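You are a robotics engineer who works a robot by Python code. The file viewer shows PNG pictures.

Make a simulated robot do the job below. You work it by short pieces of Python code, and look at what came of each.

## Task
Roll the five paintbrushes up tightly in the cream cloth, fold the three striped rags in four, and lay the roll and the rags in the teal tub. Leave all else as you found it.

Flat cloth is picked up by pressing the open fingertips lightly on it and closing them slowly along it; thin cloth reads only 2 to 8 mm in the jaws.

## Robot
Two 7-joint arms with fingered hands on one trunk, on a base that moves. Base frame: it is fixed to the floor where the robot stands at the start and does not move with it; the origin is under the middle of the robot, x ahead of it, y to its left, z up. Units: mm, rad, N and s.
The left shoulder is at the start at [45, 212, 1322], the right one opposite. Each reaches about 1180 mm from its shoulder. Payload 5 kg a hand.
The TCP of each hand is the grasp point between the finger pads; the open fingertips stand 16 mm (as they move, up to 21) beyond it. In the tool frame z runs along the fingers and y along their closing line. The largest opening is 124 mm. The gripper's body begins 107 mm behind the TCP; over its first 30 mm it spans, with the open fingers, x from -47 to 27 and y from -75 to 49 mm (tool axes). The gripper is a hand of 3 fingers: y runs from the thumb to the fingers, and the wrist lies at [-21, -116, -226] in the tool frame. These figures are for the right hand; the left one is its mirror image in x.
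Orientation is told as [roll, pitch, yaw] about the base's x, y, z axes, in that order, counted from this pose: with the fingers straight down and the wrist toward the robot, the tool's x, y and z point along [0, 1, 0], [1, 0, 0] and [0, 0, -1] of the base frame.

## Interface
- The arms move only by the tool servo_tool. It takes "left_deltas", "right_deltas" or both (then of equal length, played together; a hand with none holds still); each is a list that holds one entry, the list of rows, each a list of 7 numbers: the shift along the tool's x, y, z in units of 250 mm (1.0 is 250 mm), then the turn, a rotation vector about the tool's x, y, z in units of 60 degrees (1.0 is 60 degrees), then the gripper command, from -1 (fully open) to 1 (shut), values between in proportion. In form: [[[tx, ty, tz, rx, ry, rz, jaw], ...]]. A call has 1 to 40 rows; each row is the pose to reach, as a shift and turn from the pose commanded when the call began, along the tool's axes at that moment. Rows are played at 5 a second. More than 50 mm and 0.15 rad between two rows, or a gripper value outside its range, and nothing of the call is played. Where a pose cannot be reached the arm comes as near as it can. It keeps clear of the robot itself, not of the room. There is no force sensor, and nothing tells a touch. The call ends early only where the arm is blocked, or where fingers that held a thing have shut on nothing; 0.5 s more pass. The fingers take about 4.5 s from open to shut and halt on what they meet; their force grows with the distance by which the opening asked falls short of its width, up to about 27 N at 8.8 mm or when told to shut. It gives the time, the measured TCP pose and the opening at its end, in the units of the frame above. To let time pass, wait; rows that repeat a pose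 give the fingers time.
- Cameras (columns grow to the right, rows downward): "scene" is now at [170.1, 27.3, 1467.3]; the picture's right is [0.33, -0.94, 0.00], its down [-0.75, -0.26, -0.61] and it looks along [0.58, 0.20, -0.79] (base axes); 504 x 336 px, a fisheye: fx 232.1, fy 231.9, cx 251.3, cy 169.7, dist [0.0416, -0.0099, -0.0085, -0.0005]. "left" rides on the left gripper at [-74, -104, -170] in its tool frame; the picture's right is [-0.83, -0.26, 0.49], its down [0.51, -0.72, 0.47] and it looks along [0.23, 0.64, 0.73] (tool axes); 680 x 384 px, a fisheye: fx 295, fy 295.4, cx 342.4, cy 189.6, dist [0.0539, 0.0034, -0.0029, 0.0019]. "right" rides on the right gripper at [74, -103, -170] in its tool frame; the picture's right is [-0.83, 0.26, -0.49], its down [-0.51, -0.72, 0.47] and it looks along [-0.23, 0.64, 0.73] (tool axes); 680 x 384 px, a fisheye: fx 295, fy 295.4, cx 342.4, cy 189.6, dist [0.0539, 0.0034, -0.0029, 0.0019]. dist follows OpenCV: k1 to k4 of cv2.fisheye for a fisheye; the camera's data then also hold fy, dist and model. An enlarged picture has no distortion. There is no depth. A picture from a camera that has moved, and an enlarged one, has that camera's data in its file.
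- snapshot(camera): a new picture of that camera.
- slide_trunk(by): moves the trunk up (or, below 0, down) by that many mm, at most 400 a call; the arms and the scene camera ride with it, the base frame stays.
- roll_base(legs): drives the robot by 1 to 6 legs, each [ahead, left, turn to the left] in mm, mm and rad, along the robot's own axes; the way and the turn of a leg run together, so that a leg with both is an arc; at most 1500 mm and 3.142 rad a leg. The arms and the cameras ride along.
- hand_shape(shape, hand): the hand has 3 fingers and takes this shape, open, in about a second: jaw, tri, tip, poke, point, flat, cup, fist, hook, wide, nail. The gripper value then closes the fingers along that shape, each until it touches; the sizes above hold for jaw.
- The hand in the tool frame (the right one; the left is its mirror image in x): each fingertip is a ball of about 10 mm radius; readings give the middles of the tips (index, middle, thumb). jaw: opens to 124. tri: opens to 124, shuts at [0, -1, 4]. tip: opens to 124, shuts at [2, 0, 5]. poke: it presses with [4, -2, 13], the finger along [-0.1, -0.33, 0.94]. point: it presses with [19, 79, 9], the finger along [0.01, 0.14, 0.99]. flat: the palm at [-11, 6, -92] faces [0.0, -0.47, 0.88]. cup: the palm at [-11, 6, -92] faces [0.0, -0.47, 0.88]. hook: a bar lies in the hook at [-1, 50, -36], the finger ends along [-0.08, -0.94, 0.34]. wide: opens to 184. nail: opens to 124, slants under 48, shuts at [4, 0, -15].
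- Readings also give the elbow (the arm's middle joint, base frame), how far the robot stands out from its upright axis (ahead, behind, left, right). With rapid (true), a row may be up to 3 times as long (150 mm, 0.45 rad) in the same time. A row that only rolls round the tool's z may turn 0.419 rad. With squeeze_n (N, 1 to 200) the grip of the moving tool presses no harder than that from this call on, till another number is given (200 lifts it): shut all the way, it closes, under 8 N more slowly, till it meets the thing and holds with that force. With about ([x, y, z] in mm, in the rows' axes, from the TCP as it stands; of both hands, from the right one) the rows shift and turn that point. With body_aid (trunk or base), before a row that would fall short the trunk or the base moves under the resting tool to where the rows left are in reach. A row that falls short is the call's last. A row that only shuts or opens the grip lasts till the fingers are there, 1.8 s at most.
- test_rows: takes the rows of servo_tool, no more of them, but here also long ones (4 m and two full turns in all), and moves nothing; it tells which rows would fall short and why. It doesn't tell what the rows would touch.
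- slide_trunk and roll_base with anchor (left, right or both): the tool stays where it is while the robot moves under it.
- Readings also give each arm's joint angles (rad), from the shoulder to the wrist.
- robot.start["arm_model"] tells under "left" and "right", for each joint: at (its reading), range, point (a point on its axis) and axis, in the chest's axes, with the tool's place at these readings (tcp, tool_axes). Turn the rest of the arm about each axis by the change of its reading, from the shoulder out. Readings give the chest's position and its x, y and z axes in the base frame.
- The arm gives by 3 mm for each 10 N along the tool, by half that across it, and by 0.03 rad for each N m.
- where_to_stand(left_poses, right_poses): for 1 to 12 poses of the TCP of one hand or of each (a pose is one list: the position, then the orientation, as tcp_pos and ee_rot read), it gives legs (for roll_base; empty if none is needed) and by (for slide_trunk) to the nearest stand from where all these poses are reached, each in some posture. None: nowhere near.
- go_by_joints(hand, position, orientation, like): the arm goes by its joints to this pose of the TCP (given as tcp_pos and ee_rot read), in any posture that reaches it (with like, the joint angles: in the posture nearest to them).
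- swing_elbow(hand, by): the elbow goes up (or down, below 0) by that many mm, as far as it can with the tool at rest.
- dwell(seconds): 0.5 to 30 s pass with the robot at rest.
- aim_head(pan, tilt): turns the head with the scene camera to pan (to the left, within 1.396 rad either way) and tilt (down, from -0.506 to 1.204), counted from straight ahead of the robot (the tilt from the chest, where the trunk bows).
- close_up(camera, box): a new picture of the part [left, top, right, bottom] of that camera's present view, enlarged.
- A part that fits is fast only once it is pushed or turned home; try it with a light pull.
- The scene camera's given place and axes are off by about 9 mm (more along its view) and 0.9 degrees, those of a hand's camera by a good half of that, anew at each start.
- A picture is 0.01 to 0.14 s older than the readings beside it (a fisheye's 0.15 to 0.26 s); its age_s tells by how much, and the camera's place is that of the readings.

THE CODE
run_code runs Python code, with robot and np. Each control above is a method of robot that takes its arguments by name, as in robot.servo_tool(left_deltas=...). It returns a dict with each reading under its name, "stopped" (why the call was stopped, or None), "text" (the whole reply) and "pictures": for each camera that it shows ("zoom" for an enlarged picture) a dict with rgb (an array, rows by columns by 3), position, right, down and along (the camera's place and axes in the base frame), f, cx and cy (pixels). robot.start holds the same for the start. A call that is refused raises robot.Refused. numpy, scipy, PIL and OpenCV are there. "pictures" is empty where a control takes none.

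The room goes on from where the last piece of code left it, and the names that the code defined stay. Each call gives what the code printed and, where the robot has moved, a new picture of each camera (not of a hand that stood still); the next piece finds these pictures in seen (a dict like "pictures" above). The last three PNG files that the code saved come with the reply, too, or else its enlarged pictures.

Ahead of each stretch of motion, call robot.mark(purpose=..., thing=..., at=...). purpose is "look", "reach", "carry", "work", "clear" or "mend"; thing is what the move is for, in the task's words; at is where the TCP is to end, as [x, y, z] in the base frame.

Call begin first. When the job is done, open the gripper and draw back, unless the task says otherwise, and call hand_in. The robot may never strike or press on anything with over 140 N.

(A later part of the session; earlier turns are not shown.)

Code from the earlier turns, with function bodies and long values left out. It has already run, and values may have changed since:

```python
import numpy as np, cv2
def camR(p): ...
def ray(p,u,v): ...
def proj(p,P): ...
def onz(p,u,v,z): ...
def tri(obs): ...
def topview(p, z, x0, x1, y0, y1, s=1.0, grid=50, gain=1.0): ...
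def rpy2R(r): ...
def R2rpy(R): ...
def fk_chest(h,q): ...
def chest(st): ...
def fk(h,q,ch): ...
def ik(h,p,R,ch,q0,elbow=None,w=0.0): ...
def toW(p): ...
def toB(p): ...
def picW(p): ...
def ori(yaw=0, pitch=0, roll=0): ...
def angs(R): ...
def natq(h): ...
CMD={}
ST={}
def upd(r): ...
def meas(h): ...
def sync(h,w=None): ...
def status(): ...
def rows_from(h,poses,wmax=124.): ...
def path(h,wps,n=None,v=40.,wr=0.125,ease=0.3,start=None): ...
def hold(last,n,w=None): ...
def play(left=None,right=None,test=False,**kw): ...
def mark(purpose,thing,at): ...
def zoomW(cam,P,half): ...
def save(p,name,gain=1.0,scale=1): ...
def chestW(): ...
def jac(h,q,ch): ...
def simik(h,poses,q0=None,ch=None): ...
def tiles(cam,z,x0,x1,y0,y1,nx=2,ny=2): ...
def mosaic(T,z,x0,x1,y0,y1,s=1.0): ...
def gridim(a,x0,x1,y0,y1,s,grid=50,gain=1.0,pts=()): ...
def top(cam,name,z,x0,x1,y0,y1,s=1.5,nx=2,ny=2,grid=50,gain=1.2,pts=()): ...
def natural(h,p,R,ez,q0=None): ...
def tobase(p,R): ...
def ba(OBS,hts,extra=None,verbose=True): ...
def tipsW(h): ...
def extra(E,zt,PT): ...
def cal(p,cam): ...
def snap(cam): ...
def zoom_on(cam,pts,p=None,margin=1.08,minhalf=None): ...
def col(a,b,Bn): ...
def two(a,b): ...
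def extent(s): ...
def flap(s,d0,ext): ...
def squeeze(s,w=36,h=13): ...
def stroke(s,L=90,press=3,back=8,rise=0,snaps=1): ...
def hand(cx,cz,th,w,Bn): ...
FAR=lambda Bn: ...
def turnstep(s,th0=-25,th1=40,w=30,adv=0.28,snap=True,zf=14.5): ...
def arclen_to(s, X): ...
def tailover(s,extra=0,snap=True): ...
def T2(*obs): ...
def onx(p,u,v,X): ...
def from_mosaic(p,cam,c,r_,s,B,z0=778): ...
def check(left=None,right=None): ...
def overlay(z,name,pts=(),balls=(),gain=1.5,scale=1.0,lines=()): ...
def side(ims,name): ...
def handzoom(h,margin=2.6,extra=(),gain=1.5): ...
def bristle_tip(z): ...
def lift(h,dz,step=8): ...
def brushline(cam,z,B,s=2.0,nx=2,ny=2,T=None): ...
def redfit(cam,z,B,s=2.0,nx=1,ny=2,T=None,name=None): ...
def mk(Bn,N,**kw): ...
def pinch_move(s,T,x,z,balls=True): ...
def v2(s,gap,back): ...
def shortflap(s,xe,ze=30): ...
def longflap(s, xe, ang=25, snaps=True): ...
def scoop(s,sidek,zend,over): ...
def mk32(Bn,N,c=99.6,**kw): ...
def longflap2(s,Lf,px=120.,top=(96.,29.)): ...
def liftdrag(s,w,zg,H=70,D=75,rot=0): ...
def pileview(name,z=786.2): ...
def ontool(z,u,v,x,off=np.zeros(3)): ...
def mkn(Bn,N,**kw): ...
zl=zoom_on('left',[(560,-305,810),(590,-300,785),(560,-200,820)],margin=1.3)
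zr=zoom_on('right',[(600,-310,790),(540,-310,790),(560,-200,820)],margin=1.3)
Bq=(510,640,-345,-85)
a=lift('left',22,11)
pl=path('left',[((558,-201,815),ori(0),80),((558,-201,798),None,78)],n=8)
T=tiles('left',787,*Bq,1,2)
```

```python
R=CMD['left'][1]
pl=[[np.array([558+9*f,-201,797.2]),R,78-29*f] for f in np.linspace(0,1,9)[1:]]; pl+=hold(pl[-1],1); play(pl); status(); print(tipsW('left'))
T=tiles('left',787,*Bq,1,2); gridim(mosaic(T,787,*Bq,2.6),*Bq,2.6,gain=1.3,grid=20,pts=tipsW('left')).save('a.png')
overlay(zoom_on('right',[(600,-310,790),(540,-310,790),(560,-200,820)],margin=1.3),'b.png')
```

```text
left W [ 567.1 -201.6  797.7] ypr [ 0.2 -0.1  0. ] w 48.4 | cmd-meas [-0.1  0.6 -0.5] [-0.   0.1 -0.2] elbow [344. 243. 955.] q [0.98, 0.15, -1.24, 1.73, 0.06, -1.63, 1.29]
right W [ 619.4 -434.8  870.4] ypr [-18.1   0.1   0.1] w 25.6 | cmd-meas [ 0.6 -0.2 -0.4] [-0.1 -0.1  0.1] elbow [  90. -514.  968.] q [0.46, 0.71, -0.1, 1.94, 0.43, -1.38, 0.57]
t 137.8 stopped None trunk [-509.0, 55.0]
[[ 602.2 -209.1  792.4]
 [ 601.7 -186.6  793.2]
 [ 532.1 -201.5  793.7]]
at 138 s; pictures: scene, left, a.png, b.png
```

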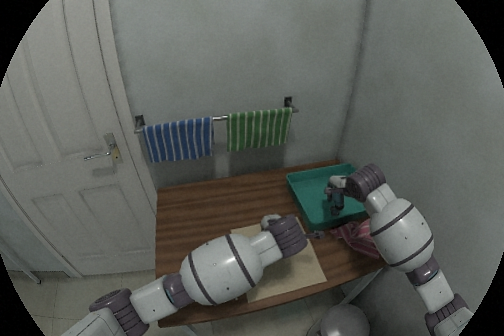

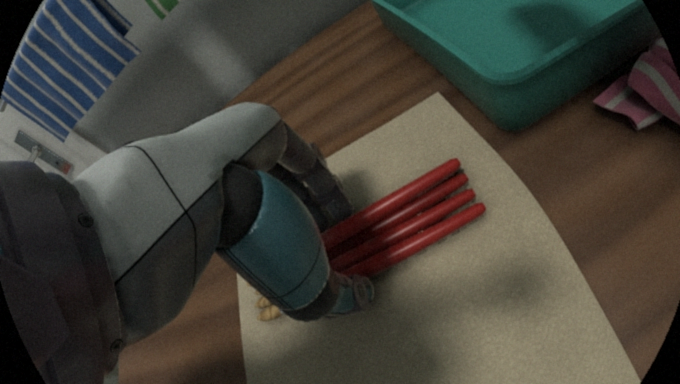

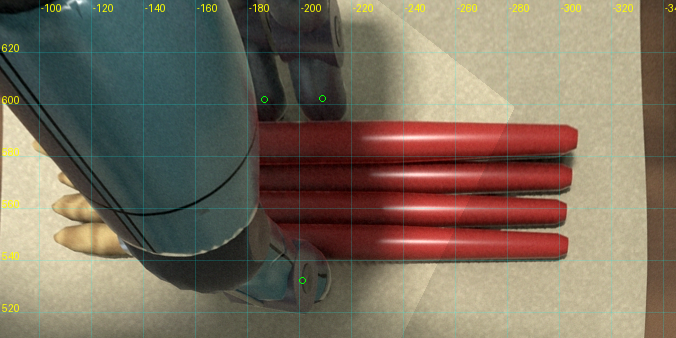

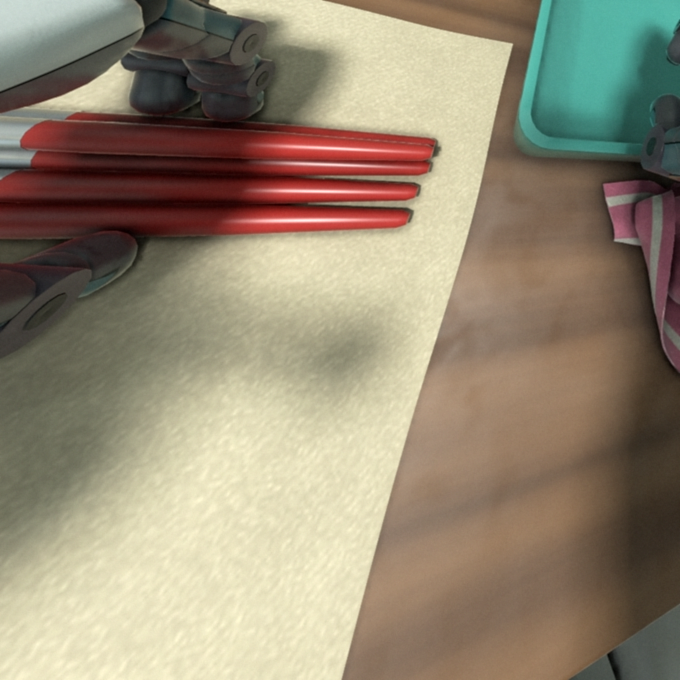

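```python
mark('reach','cream cloth',[646,-97,812])
R=CMD['left'][1]; p=CMD['left'][0]
a=[[p+[0,0,1],R,54],[p+[0,0,8],R,60],[p+[0,0,22],R,62]]
pl=a+path('left',[((600,-160,842),None,50),((645,-98,828),ori(0,-1),30),((645,-97,812),None,28)],start=a[-1],v=30)
upd(robot.hand_shape(shape='jaw',hand='right')); CMD['right'][2]=124
pr=hold(CMD['right'],4)
pr+=path('right',[((625,-360,885),ori(-8),70),((648,-309,862),ori(0,-1),34),((648,-309,813),None,28)],n=14)
check(pl,pr); play(pl,pr); status(); print(tipsW('left'),tipsW('right'))
def cornerview(name,z=780,half=70,gain=1.3,hs=('left','right'),s=4):
    ims=[]
    for h in hs:
        c=meas(h)[0]; Bk=(c[0]-half,c[0]+half,c[1]-half,c[1]+half)
        ims.append(gridim(mosaic(tiles(h,z,*Bk,1,1),z,*Bk,s),*Bk,s,gain=gain,grid=20,pts=tipsW(h)))
    side(ims,name)
cornerview('a.png')
```

```text
left rows 11 err 0.2 0.0 elbow min [344. 244. 955.] max [362. 329. 984.] end [354. 329. 979.] margin [1.93, 0.55, 1.32, 0.71, 2.69, 0.34, 1.72]
right rows 18 err 0.3 0.0 elbow min [  90. -514.  943.] max [ 134. -474.  968.] end [ 120. -474.  943.] margin [1.61, 1.02, 2.26, 0.52, 2.4, 0.61, 2.43]
left W [644.7 -97.9 812.2] ypr [ 0.1 -1.1 -0.2] w 29.1 | cmd-meas [ 0.3  0.9 -0.2] [ 0.2  0.1 -0.1] elbow [352. 327. 977.] q [1.01, 0.32, -1.14, 1.77, 0.15, -1.51, 1.18]
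right W [ 647.4 -308.3  813.9] ypr [-0.1 -1.   0.1] w 26.8 | cmd-meas [ 0.6 -0.7 -0.9] [-0.1 -0.   0.1] elbow [ 119. -473.  942.] q [0.53, 0.61, -0.3, 1.89, 0.42, -1.24, 0.4]
t 142.9 stopped None trunk [-509.0, 55.0]
[[ 668.7 -105.9  808.4]
 [ 668.2  -81.6  808.3]
 [ 620.   -97.1  809.3]] [[ 670.1 -300.7  808.2]
 [ 671.8 -324.4  809.8]
 [ 623.3 -308.2  810.7]]
at 143 s; pictures: scene, right, left, a.png
```

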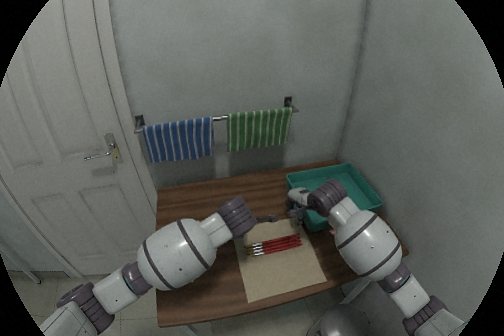

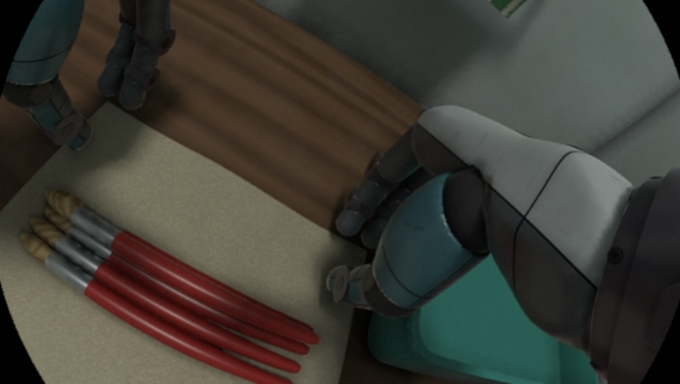

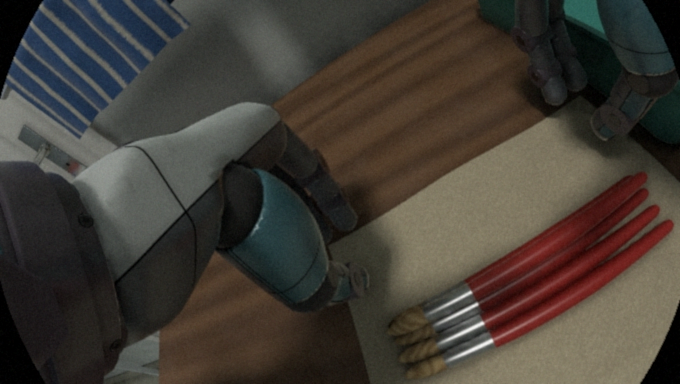

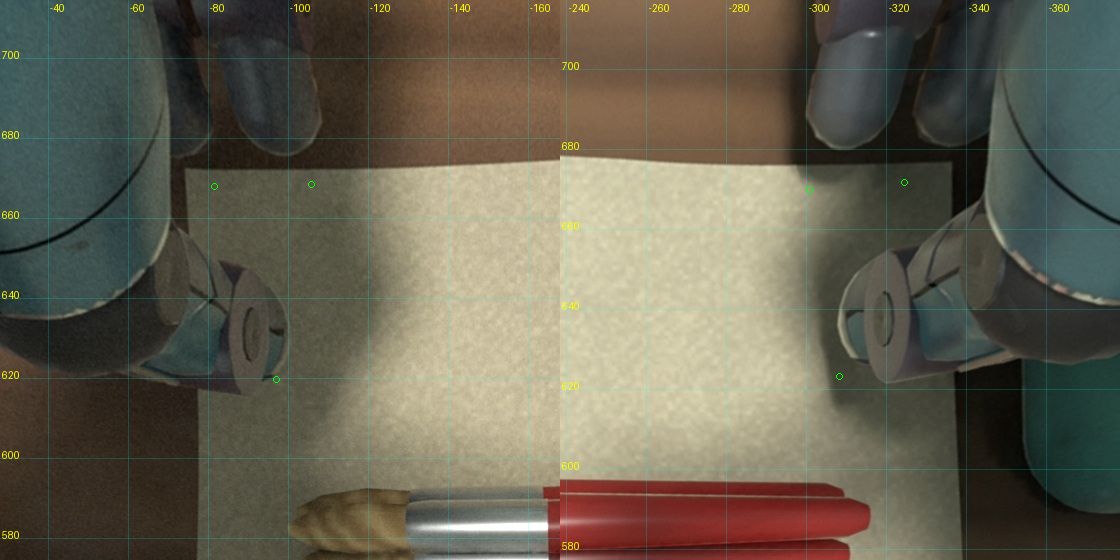

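```python
pl=path('left',[((643.5,-97,794.5),ori(0,-2))],n=5); pr=path('right',[((646.5,-309,796),ori(0,-2))],n=5); play(pl,pr); status()
def closing(h,w0,keep='thumb',step=3.0,dz=0):
    p,R,_=CMD[h]; n=int(np.ceil(w0/step)); y=R[:,1].copy(); y[2]=0; y/=np.linalg.norm(y); k={'thumb':-1,'fingers':1,None:0}[keep]
    out=[[p+k*y*(w0/2)*f+[0,0,dz*f],R,w0*(1-f)] for f in np.arange(1,n+1)/n]
    return out+hold(out[-1],2)
mark('work','cream cloth',[630,-97,795])
play(closing('left',28),closing('right',28),squeeze_n=200); status(); print(ST['left_fingertips'],ST['right_fingertips'])
side([overlay(zoom_on('right',[(680,-70,780),(600,-70,780),(640,-150,830)],margin=1.3),None),overlay(zoom_on('left',[(680,-340,780),(600,-340,780),(640,-260,830)],margin=1.3),None)],'a.png')
```

```text
left W [642.6 -97.4 796.9] ypr [ 0.1 -2.  -0. ] w 29.2 | cmd-meas [ 0.9  0.4 -2.4] [-0.   0.  -0.1] elbow [347. 330. 973.] q [1.0, 0.33, -1.16, 1.75, 0.12, -1.49, 1.2]
right W [ 645.8 -308.6  799.5] ypr [-0.2 -2.1  0.4] w 26.8 | cmd-meas [ 0.7 -0.4 -3.5] [-0.4  0.1  0.2] elbow [ 110. -470.  938.] q [0.5, 0.61, -0.3, 1.87, 0.41, -1.19, 0.4]
t 144.3 stopped None trunk [-509.0, 55.0]
left W [629.6 -97.7 797.1] ypr [ 0.1 -2.2 -0. ] w 0.0 | cmd-meas [-0.1  0.7 -2.6] [-0.   0.2 -0.1] elbow [342. 332. 969.] q [0.98, 0.33, -1.16, 1.78, 0.1, -1.5, 1.21]
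right W [ 631.7 -308.1  799.4] ypr [-0.2 -2.2  0.4] w 0.0 | cmd-meas [ 0.8 -0.9 -3.4] [-0.4  0.2  0.2] elbow [  97. -474.  938.] q [0.47, 0.62, -0.29, 1.91, 0.4, -1.19, 0.41]
t 147.2 stopped None trunk [-509.0, 55.0]
[[-9.7, 7.3, 6.0], [16.1, 2.6, 5.3], [0.8, -5.7, 4.4]] [[9.4, 7.5, 5.9], [-16.1, 5.3, 5.2], [0.8, -6.4, 4.2]]
at 148 s; pictures: scene, right, left, a.png
```

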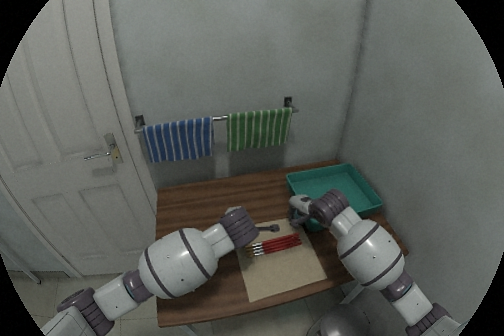

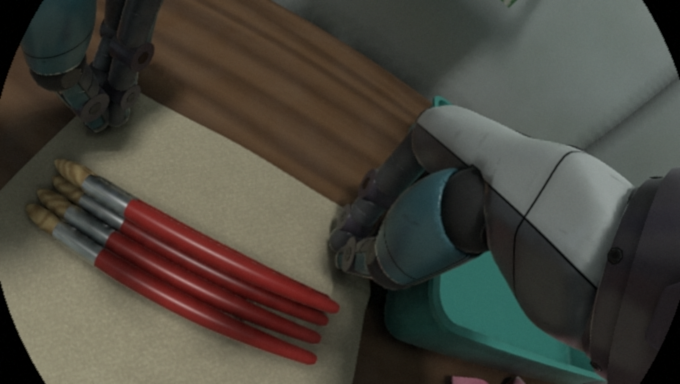

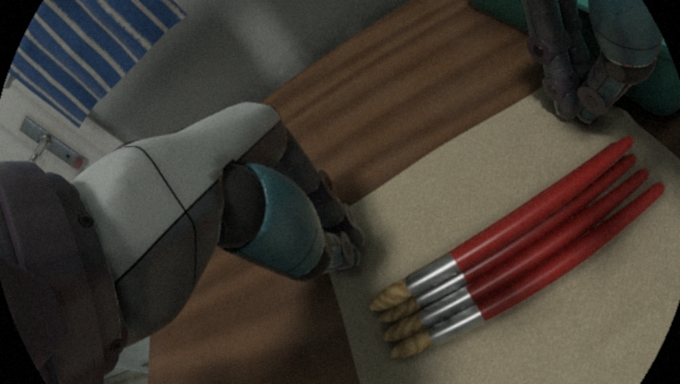

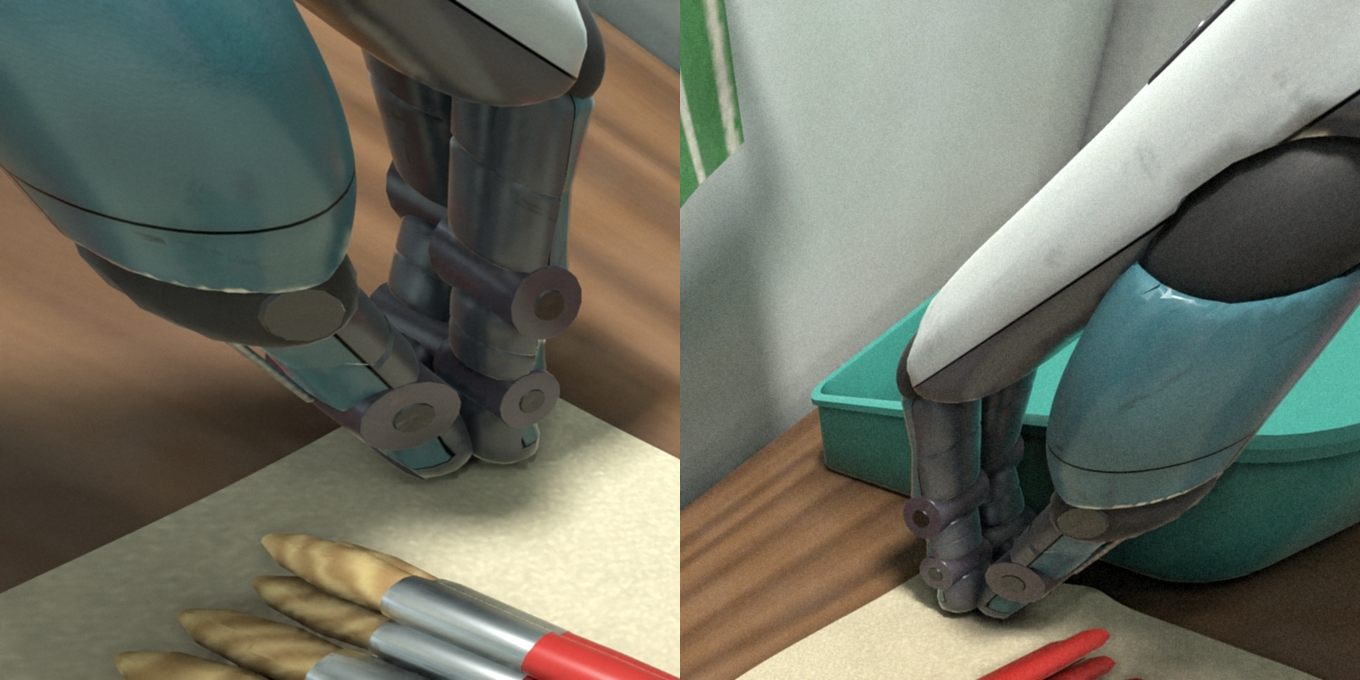

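```python
Bf=(520,720,-370,-50)
side([gridim(mosaic(tiles(c,781,*Bf,2,3),781,*Bf,2.1),*Bf,2.1,gain=1.4,grid=20) for c in ('left','right')],'a.png')
side([overlay(zoom_on('left',[(640,-309,790)],minhalf=32),None,gain=1.9),overlay(zoom_on('right',[(640,-97,790)],minhalf=32),None,gain=1.9)],'b.png')
```

```text
at 152 s; pictures: a.png, b.png
```

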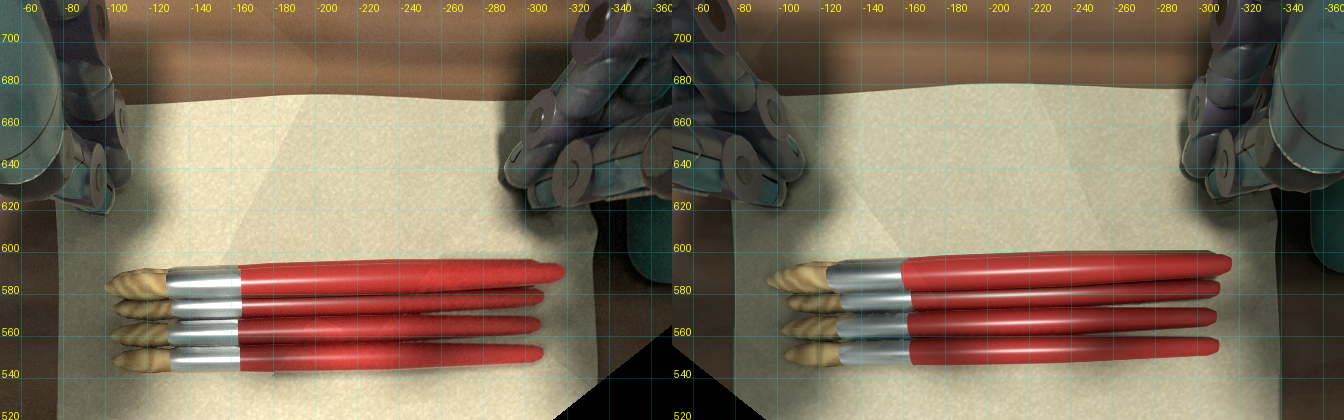

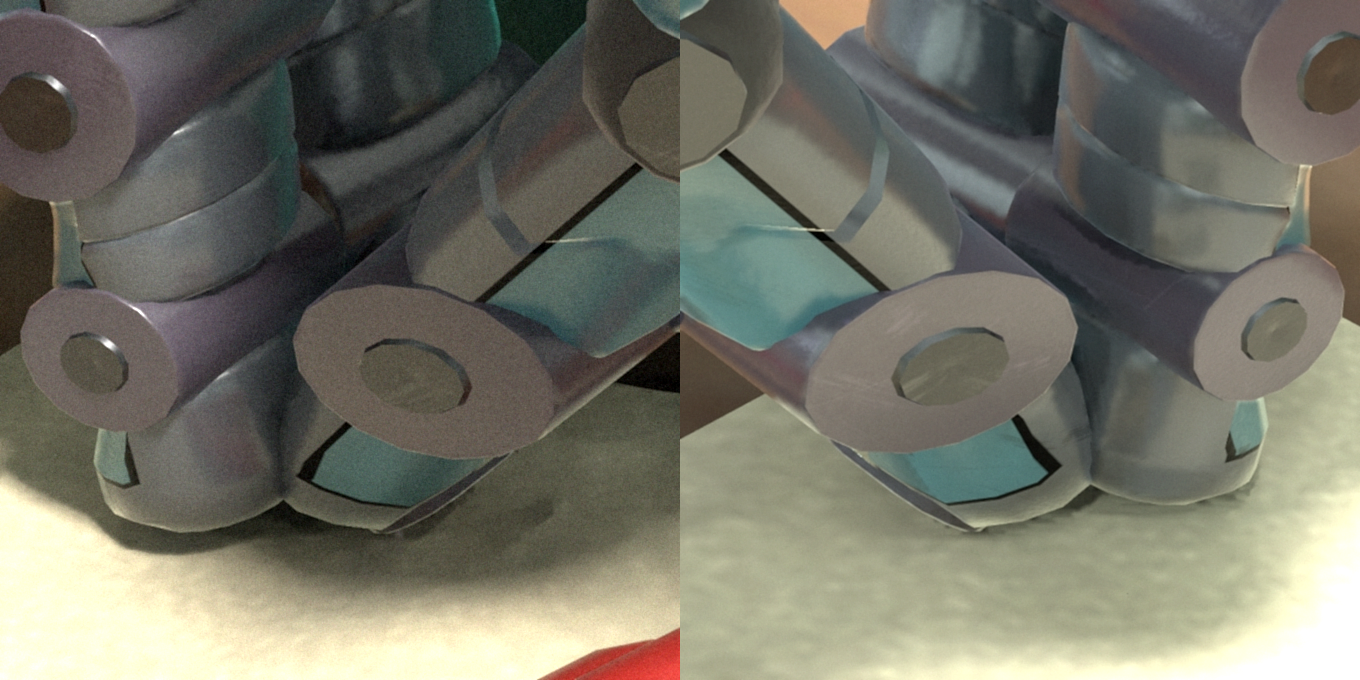

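```python
mark('mend','cream cloth',[643,-95,794])
pl=path('left',[((632,-97,803),None,10),((642,-95,803),ori(0,3),30),((642.5,-95,794),None,30)],n=8)
pr=path('right',[((634,-309,806),None,10),((646,-311,806),ori(0,3),30),((646.5,-311,796.6),None,30)],n=8)
play(pl,pr); status()
def closing2(h,w0,w1,p0,p1,keep='thumb',step=3.0,yaw=0,dz=0):
    p,R,_=CMD[h]; n=int(np.ceil((w0-w1)/step)); y=ori(yaw)[:,1]; k={'thumb':-1,'fingers':1,None:0}[keep]
    return [[p+k*y*((w0-w1)/2)*f+[0,0,dz*f],ori(yaw,p0+(p1-p0)*f),w0+(w1-w0)*f] for f in np.arange(1,n+1)/n]
play(closing2('left',30,12,3,4),closing2('right',30,12,3,4)); status(); print(ST['left_fingertips'],ST['right_fingertips'])
def crossview(name,minhalf=48):
    side([overlay(zoom_on('right',[meas('left')[0]+[0,0,-10]],minhalf=minhalf),None,gain=1.7),overlay(zoom_on('left',[meas('right')[0]+[0,0,-10]],minhalf=minhalf),None,gain=1.7)],name)
crossview('a.png')
```

```text
left W [641.8 -95.4 797.1] ypr [ 0.1  2.7 -0.1] w 29.2 | cmd-meas [ 0.7  0.4 -3.1] [ 0.1  0.3 -0.1] elbow [353. 325. 977.] q [1.01, 0.32, -1.13, 1.73, 0.21, -1.51, 1.17]
right W [ 646.  -310.7  799.9] ypr [-0.1  2.7  0.1] w 28.9 | cmd-meas [ 0.5 -0.3 -3.3] [-0.1  0.3  0.1] elbow [ 130. -470.  943.] q [0.55, 0.61, -0.32, 1.84, 0.45, -1.27, 0.38]
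t 154.0 stopped None trunk [-509.0, 55.0]
left W [633.6 -95.2 796.6] ypr [0.2 3.7 0. ] w 12.4 | cmd-meas [-0.1  0.2 -2.6] [-0.   0.3 -0.2] elbow [350. 326. 975.] q [1.01, 0.32, -1.13, 1.74, 0.22, -1.53, 1.16]
right W [ 637.5 -310.8  799.2] ypr [-0.1  4.   0.2] w 11.8 | cmd-meas [-0.  -0.2 -2.6] [-0.2 -0.   0.1] elbow [ 126. -473.  944.] q [0.55, 0.61, -0.31, 1.85, 0.47, -1.3, 0.38]
t 155.6 stopped None trunk [-509.0, 55.0]
[[-7.5, 13.4, 3.9], [15.9, 16.5, 3.9], [-0.4, -13.8, 3.5]] [[8.0, 12.7, 4.1], [-15.1, 16.1, 3.8], [1.9, -10.9, 2.1]]
at 156 s; pictures: scene, right, left, a.png
```

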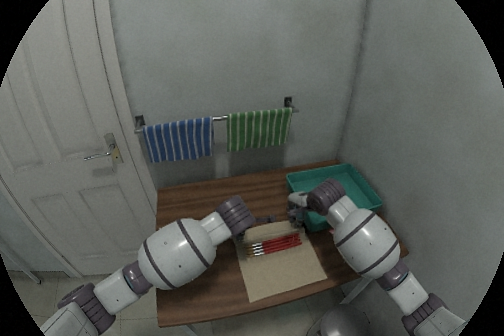

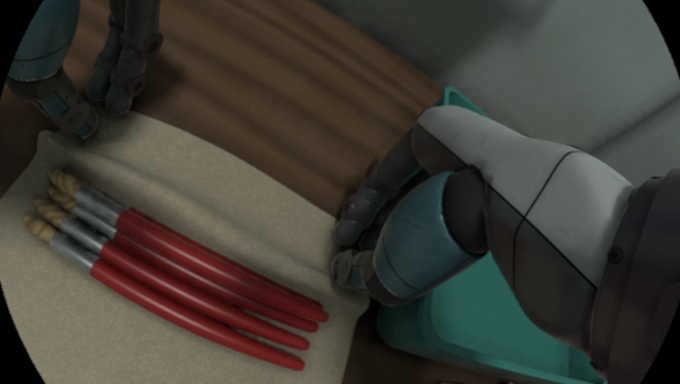

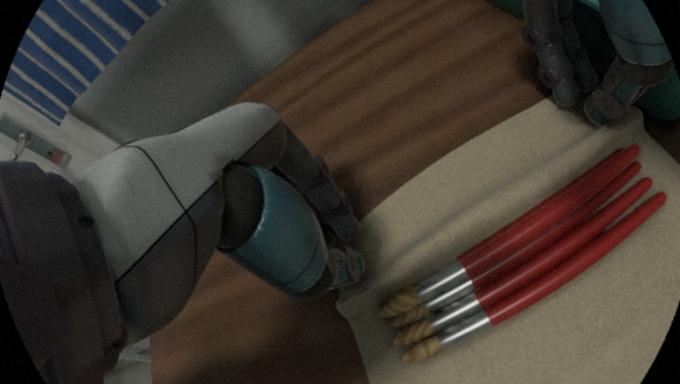

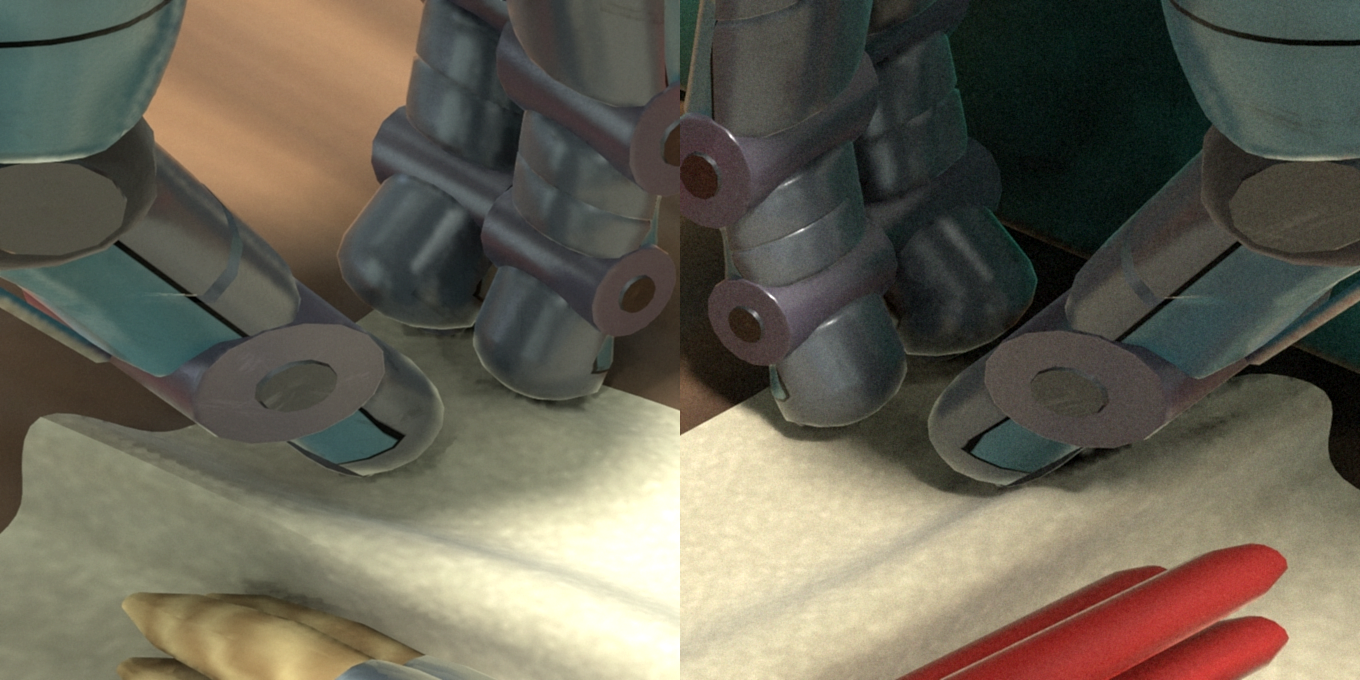

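```python
def fpose(F,yaw,pitch,w,roll=0):
    """pose with the fingertips' middle at F"""
    R=ori(yaw,pitch,roll); return [np.asarray(F,float)-R@np.array([0,w/2+9,4.5]),R,w]
def Fof(h):
    p,R,w=CMD[h]; return p+R@np.array([0,w/2+9,4.5])
FL_,FR_=Fof('left')+[0,0,1],Fof('right')+[0,0,1]; print(FL_,FR_)
seq=[(8,12),(14,13),(20,17),(23,23),(24,30)]
play([fpose(FL_,0,a,w) for a,w in seq],[fpose(FR_,0,a,w) for a,w in seq]); status(); print(tipsW('left'),tipsW('right'))
crossview('a.png',70)
```

```text
[648.1 -95.  789.5] [ 652.1 -311.   792.1]
left W [626.9 -96.  805.2] ypr [-0.1 23.8 -0.3] w 30.9 | cmd-meas [ 1.2  1.  -1.9] [ 0.3  0.2 -0.1] elbow [376. 296. 991.] q [1.07, 0.25, -1.02, 1.58, 0.56, -1.66, 1.03]
right W [ 630.9 -311.2  808.7] ypr [-0.2 23.8  0.2] w 29.8 | cmd-meas [ 1.2  0.2 -2.8] [-0.2  0.2  0.3] elbow [ 203. -459.  964.] q [0.74, 0.58, -0.38, 1.68, 0.62, -1.64, 0.34]
t 157.2 stopped None trunk [-509.0, 55.0]
[[ 648.6 -104.2  790.5]
 [ 648.7  -79.4  790.6]
 [ 600.9  -95.3  811.7]] [[ 654.  -302.4  793.1]
 [ 651.5 -326.7  794.3]
 [ 605.3 -311.6  815.7]]
at 157 s; pictures: scene, right, left, a.png
```

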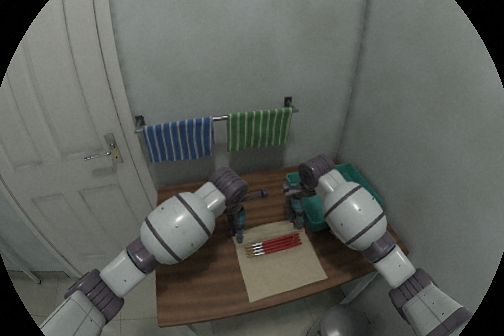

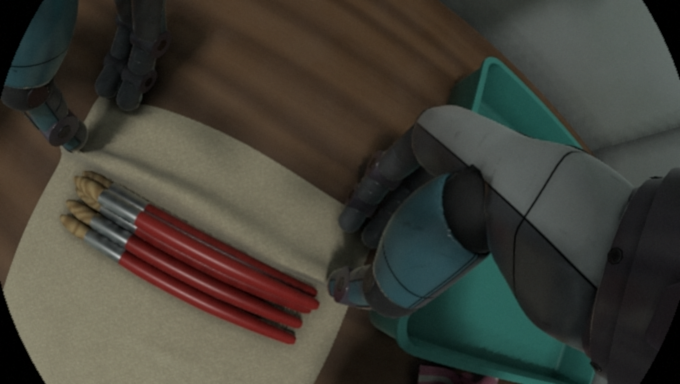

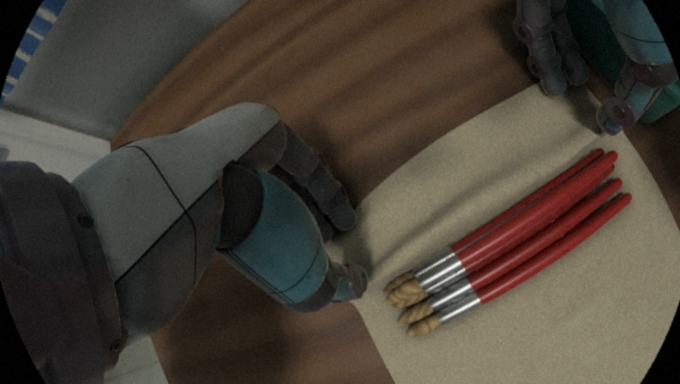

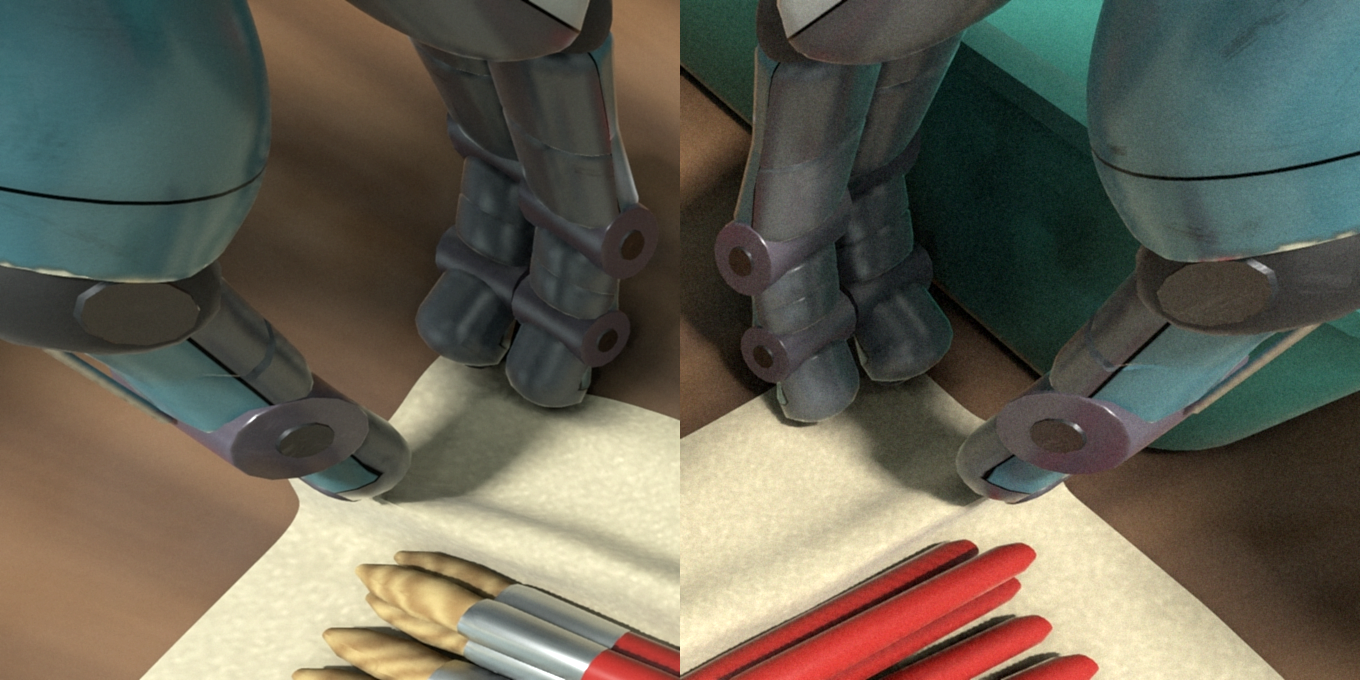

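```python
def tf(T,F,wmin=0):
    """pose from the thumb tip's and the fingertips' middles"""
    T=np.asarray(T,float); F=np.asarray(F,float); d=F-T; L=np.linalg.norm(d)
    R=ori(np.degrees(np.arctan2(d[1],d[0])),np.degrees(np.arcsin(-d[2]/L)))
    return [(T+F)/2-R@np.array([0,0,4.5]),R,max(L-19,wmin)]
def seqs(F0,edge,zf):
    y=F0[1]; out=[fpose([F0[0]+(edge-3-F0[0])*f,y,F0[2]+0.3],0,24-6*f,30) for f in (0.2,0.45,0.75,1)]
    e=tf([edge-50,y,zf+1.3],[edge+10,y,zf])
    out+=path('x',[(fpose([edge+4,y,zf+9],0,10,38)),(e[0]+[0,0,5],e[1],e[2]),e],start=out[-1],n=7)
    return out
pl=seqs(FL_,672.5,789.0); pr=seqs(FR_,676.5,791.6); play(pl,pr); status(); print(tipsW('left'),tipsW('right'))
crossview('a.png',70)
```

```text
left W [652.9 -94.7 796.4] ypr [0.1 1.  0.1] w 40.4 | cmd-meas [-0.3 -0.3 -2.3] [-0.1  0.3 -0.1] elbow [354. 326. 979.] q [1.02, 0.32, -1.14, 1.71, 0.19, -1.49, 1.17]
right W [ 656.  -310.6  799.6] ypr [-0.1  1.2  0.2] w 40.6 | cmd-meas [ 0.5 -0.4 -2.9] [-0.2  0.   0.1] elbow [ 132. -467.  942.] q [0.56, 0.6, -0.31, 1.82, 0.44, -1.24, 0.38]
t 160.0 stopped None trunk [-509.0, 55.0]
[[ 681.5 -103.1  791. ]
 [ 683.3  -79.   791.1]
 [ 621.7  -94.8  792.4]] [[ 685.1 -302.7  793.6]
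 [ 686.8 -327.1  794.2]
 [ 624.2 -310.2  797.9]]
at 160 s; pictures: scene, right, left, a.png
```

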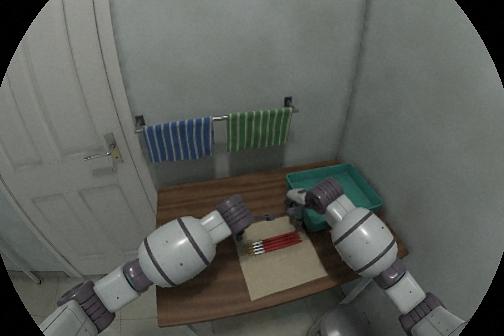

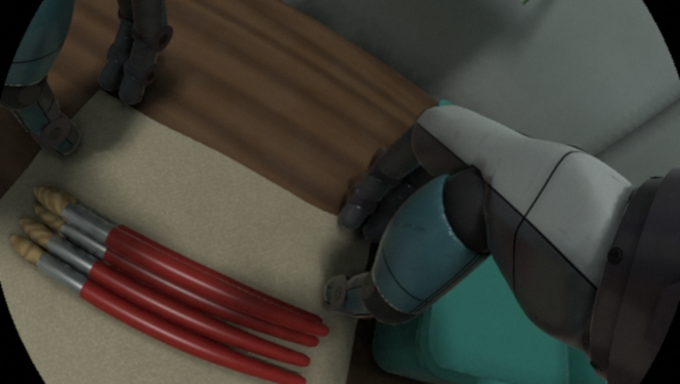

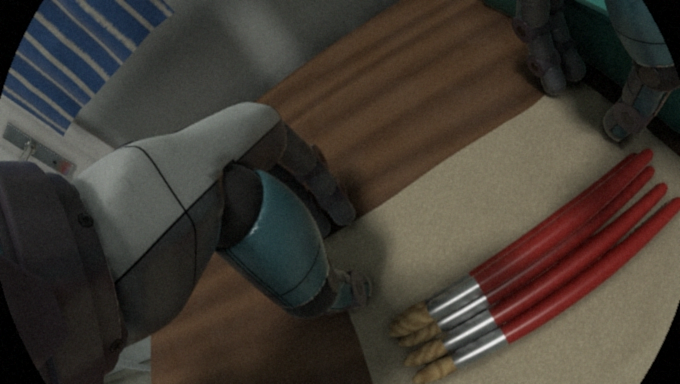

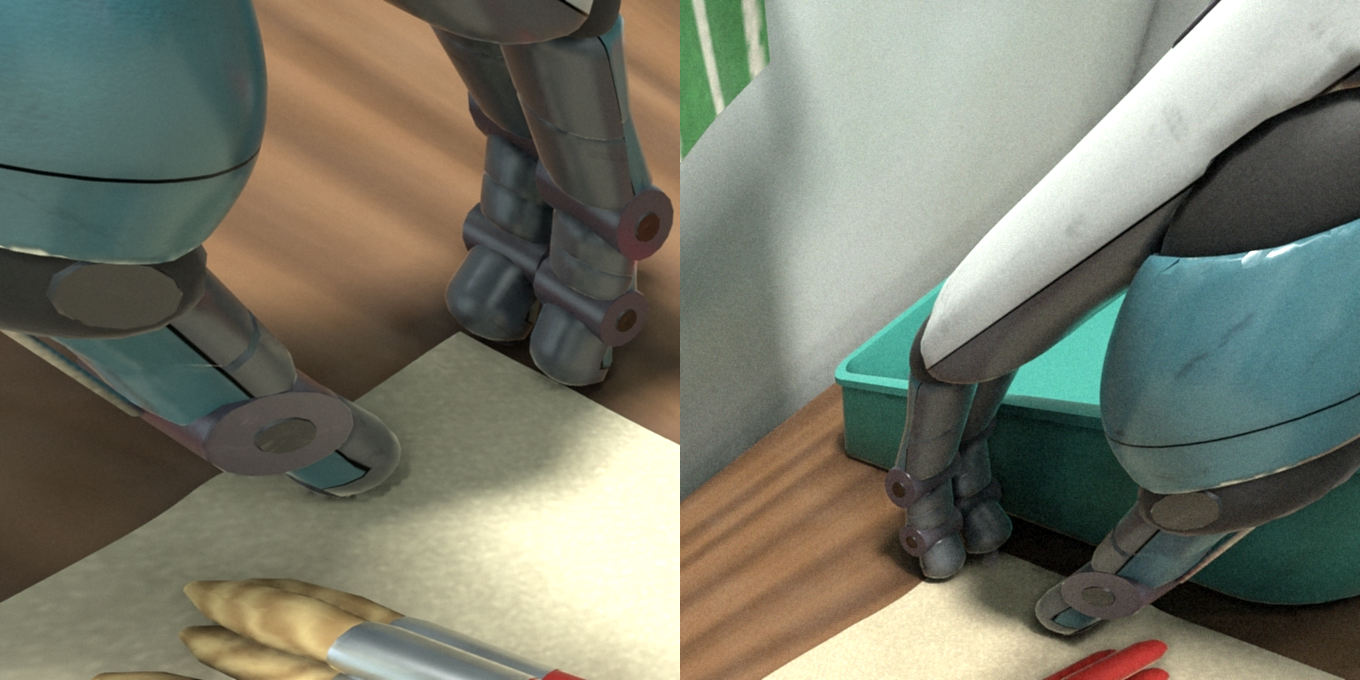

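```python
def push(T,F0,X1,n): return [tf(T,[F0[0]+(X1-F0[0])*f,F0[1],F0[2]]) for f in np.linspace(0,1,n+1)]
TL=[622.5,-95,791.2]; TR=[626.5,-311,794.4]
pl=push(TL,[682.5,-95,787.7],660,7); pr=push(TR,[686.5,-311,790.3],664,7); play(pl,pr); status(); print(tipsW('left'),tipsW('right'))
crossview('a.png',60)
```

```text
left W [641.9 -95.7 796.9] ypr [ 0.2  5.  -0.3] w 17.8 | cmd-meas [-0.3  0.7 -3. ] [ 0.3  0.3 -0.3] elbow [355. 322. 978.] q [1.02, 0.31, -1.11, 1.71, 0.25, -1.52, 1.15]
right W [ 645.  -310.3  798.2] ypr [-0.2  6.1 -0.1] w 16.8 | cmd-meas [ 0.7 -0.7 -1.4] [0.1 0.2 0.2] elbow [ 142. -468.  946.] q [0.58, 0.6, -0.33, 1.81, 0.48, -1.33, 0.37]
t 162.1 stopped None trunk [-509.0, 55.0]
[[ 657.8 -104.1  791.3]
 [ 660.   -79.1  790. ]
 [ 621.8  -95.3  794.8]] [[ 657.7 -301.6  793.5]
 [ 661.3 -327.   793.4]
 [ 637.3 -309.   798.4]]
at 163 s; pictures: scene, right, left, a.png
```

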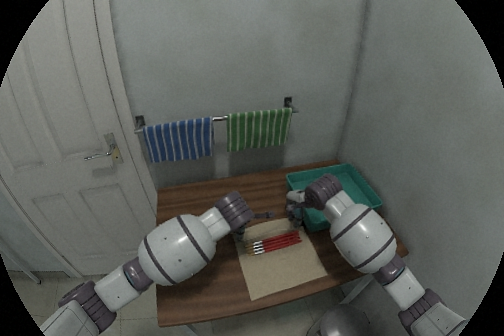

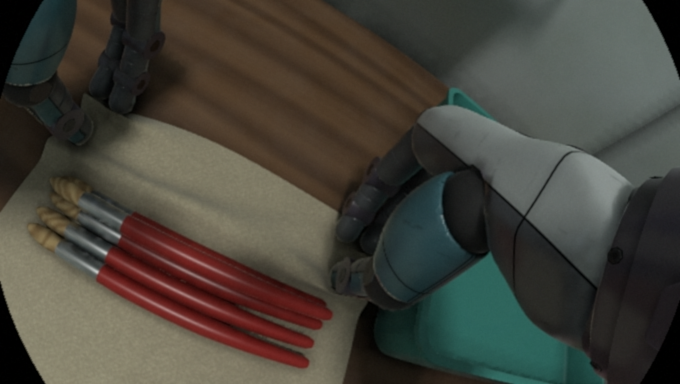

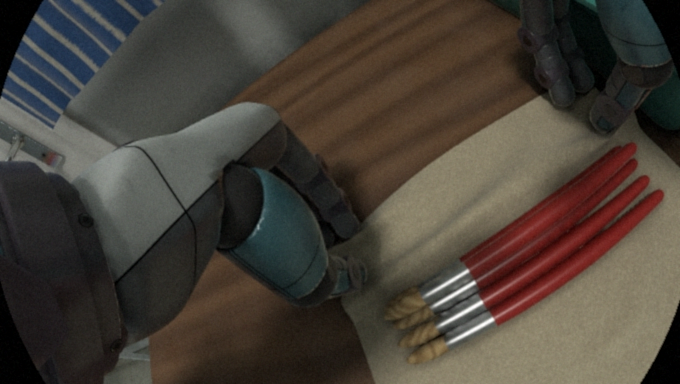

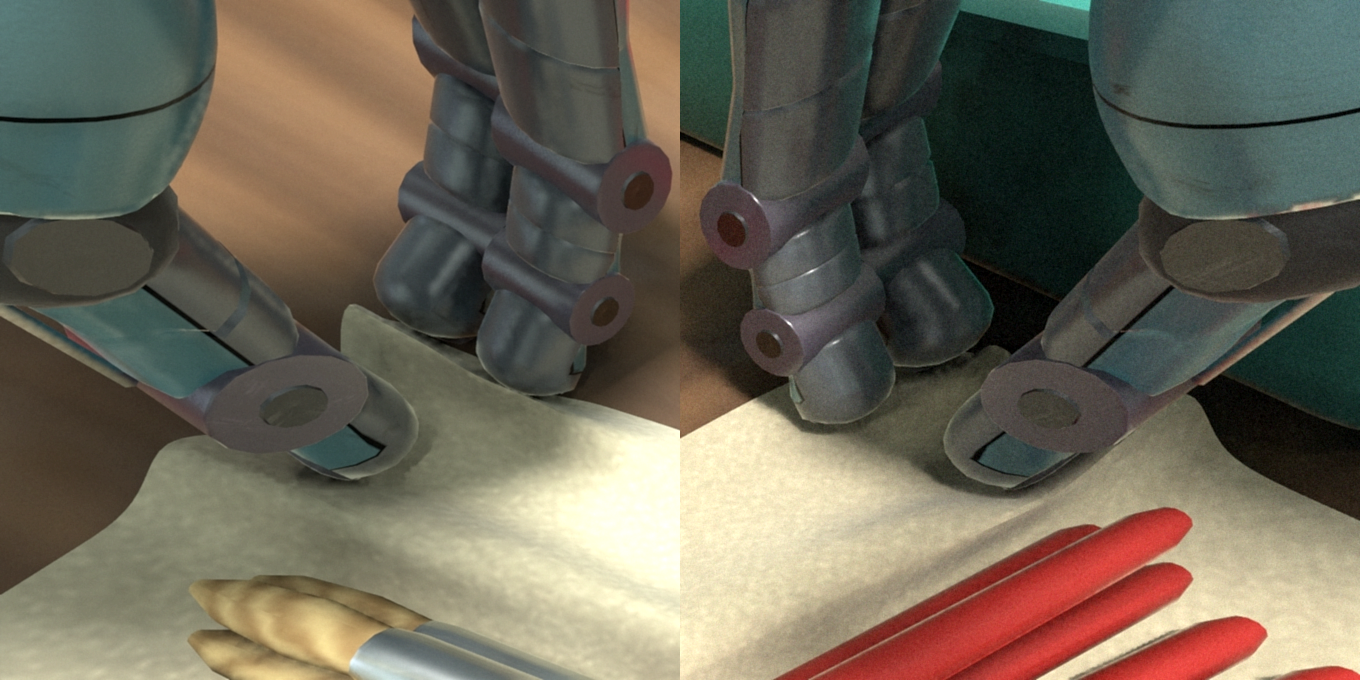

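```python
TL=[622.5,-95,790]; TR=[626.5,-311,792.8]
pl=push(TL,[660,-95,789.3],641.5,6); pr=push(TR,[664,-311,792],645.5,6)
pl+=hold(pl[-1],2,0); pr+=hold(pr[-1],2,0); play(pl,pr); status(); print(ST['left_fingertips'],ST['right_fingertips'])
crossview('a.png',60)
```

```text
left W [631.6 -96.  795.7] ypr [ 0.1  1.9 -0. ] w 4.0 | cmd-meas [ 0.5  1.  -1.6] [-0.   0.2 -0.1] elbow [349. 329. 974.] q [1.0, 0.33, -1.15, 1.76, 0.19, -1.52, 1.19]
right W [ 636.1 -310.5  798.3] ypr [-0.2  2.4 -0. ] w 4.6 | cmd-meas [ 0.1 -0.5 -1.4] [0.  0.  0.2] elbow [ 119. -472.  942.] q [0.52, 0.61, -0.31, 1.87, 0.45, -1.27, 0.39]
t 165.2 stopped None trunk [-509.0, 55.0]
[[-9.1, 11.5, 4.1], [15.5, 6.6, 1.1], [-1.1, -5.5, 0.7]] [[8.1, 9.8, 4.0], [-15.2, 6.0, 1.0], [0.8, -2.1, -0.3]]
at 165 s; pictures: scene, right, left, a.png
```

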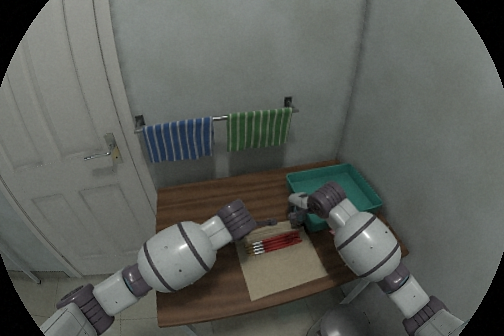

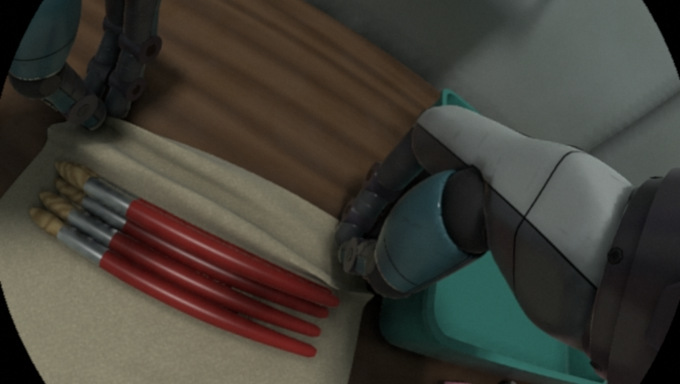

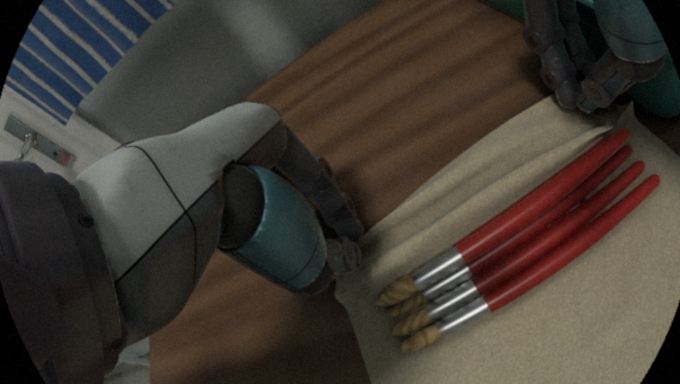

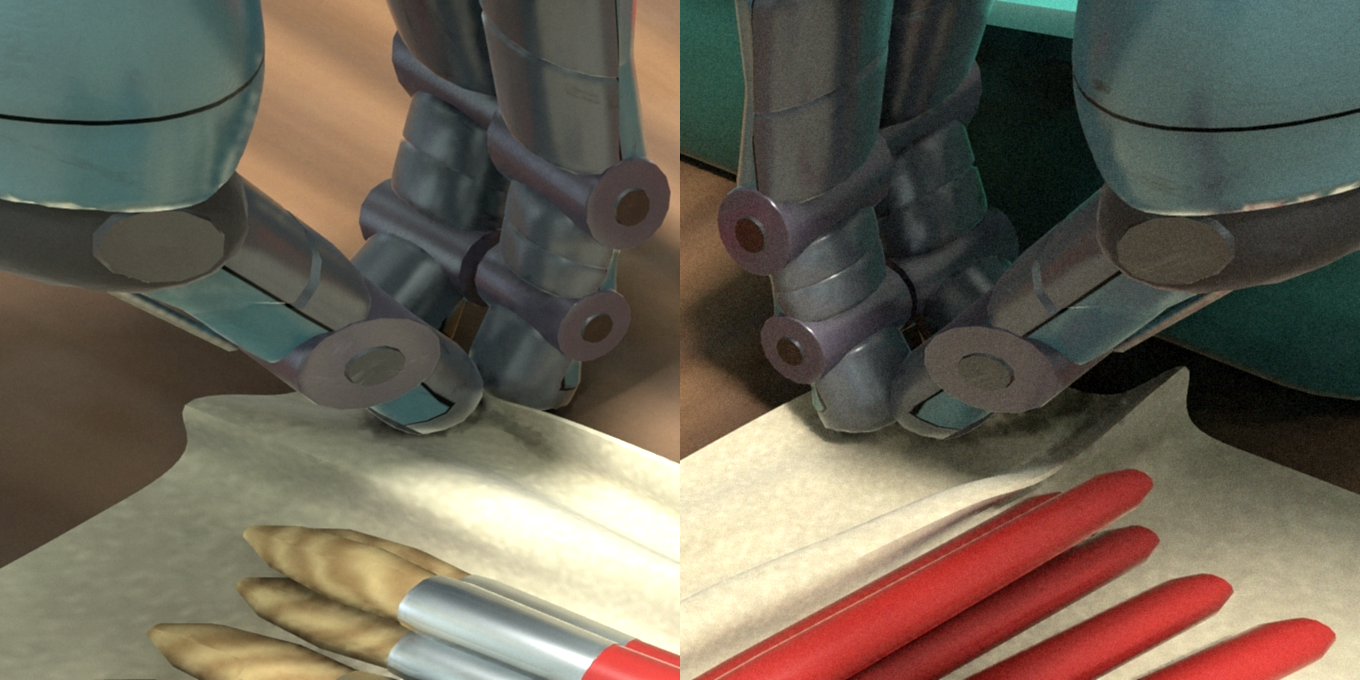

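```python
mark('work','cream cloth',[625,-96,825])
pl=path('left',[((630,-95,808),ori(0,0)),((622,-95,826),ori(0,-8))],n=7); pr=path('right',[((634,-311,811),ori(0,0)),((626,-311,829),ori(0,-8))],n=7); play(pl,pr); status(); print(ST['left_fingertips'],ST['right_fingertips'])
crossview('a.png',70)
```

```text
STOPPED stopped in row 6 (right hand): the held thing left the tool; the commanded pose is now the measured one time: 166.7
left_tcp_pos: [643.3, 245.1, 825.1]
left_ee_rot: [0.0, -0.108, 1.845]
left_grip_width: 1.3
left_shape: jaw
left_fingertips: [[-6.5, 11.3, 5.6], [15.5, 6.6, 1.1], [1.4, -6.4, 1.9]]
left_joint angles: [0.991, 0.349, -1.176, 1.859, 0.045, -1.539, 1.234]
left_elbow: [299.0, -142.9, 972.1]
right_tcp_pos: [850.0, 306.8, 828.7]
right_ee_rot: [-0.002, -0.105, 1.84]
right_grip_width: 0.0
right_shape: jaw
right_fingertips: [[8.1, 8.1, 3.5], [-14.9, 4.8, 3.8], [-1.2, -4.0, 1.7]]
right_joint angles: [0.438, 0.646, -0.262, 1.979, 0.382, -1.168, 0.436]
right_elbow: [1162.9, -168.9, 943.0]
left joints allow a turn about the tool's z of: [4.363, -1.396]
right joints allow a turn about the tool's
left W [623.1 -95.5 825.1] ypr [ 0.1 -6.2 -0. ] w 1.3 | cmd-meas [0. 0. 0.] [0. 0. 0.] elbow [342. 340. 972.] q [0.99, 0.35, -1.18, 1.86, 0.04, -1.54, 1.23]
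right W [ 626.9 -311.2  828.7] ypr [-0.2 -6.  -0.1] w 0.0 | cmd-meas [0. 0. 0.] [0. 0. 0.] elbow [  85. -485.  943.] q [0.44, 0.65, -0.26, 1.98, 0.38, -1.17, 0.44]
t 166.7 stopped stopped in row 6 (right hand): the held thing left the tool; the commanded pose is now the measured one trunk [-509.0, 54.0]
[[-6.5, 11.3, 5.6], [15.5, 6.6, 1.1], [1.4, -6.4, 1.9]] [[8.1, 8.1, 3.5], [-14.9, 4.8, 3.8], [-1.2, -4.0, 1.7]]
at 167 s; pictures: scene, right, left, a.png
```

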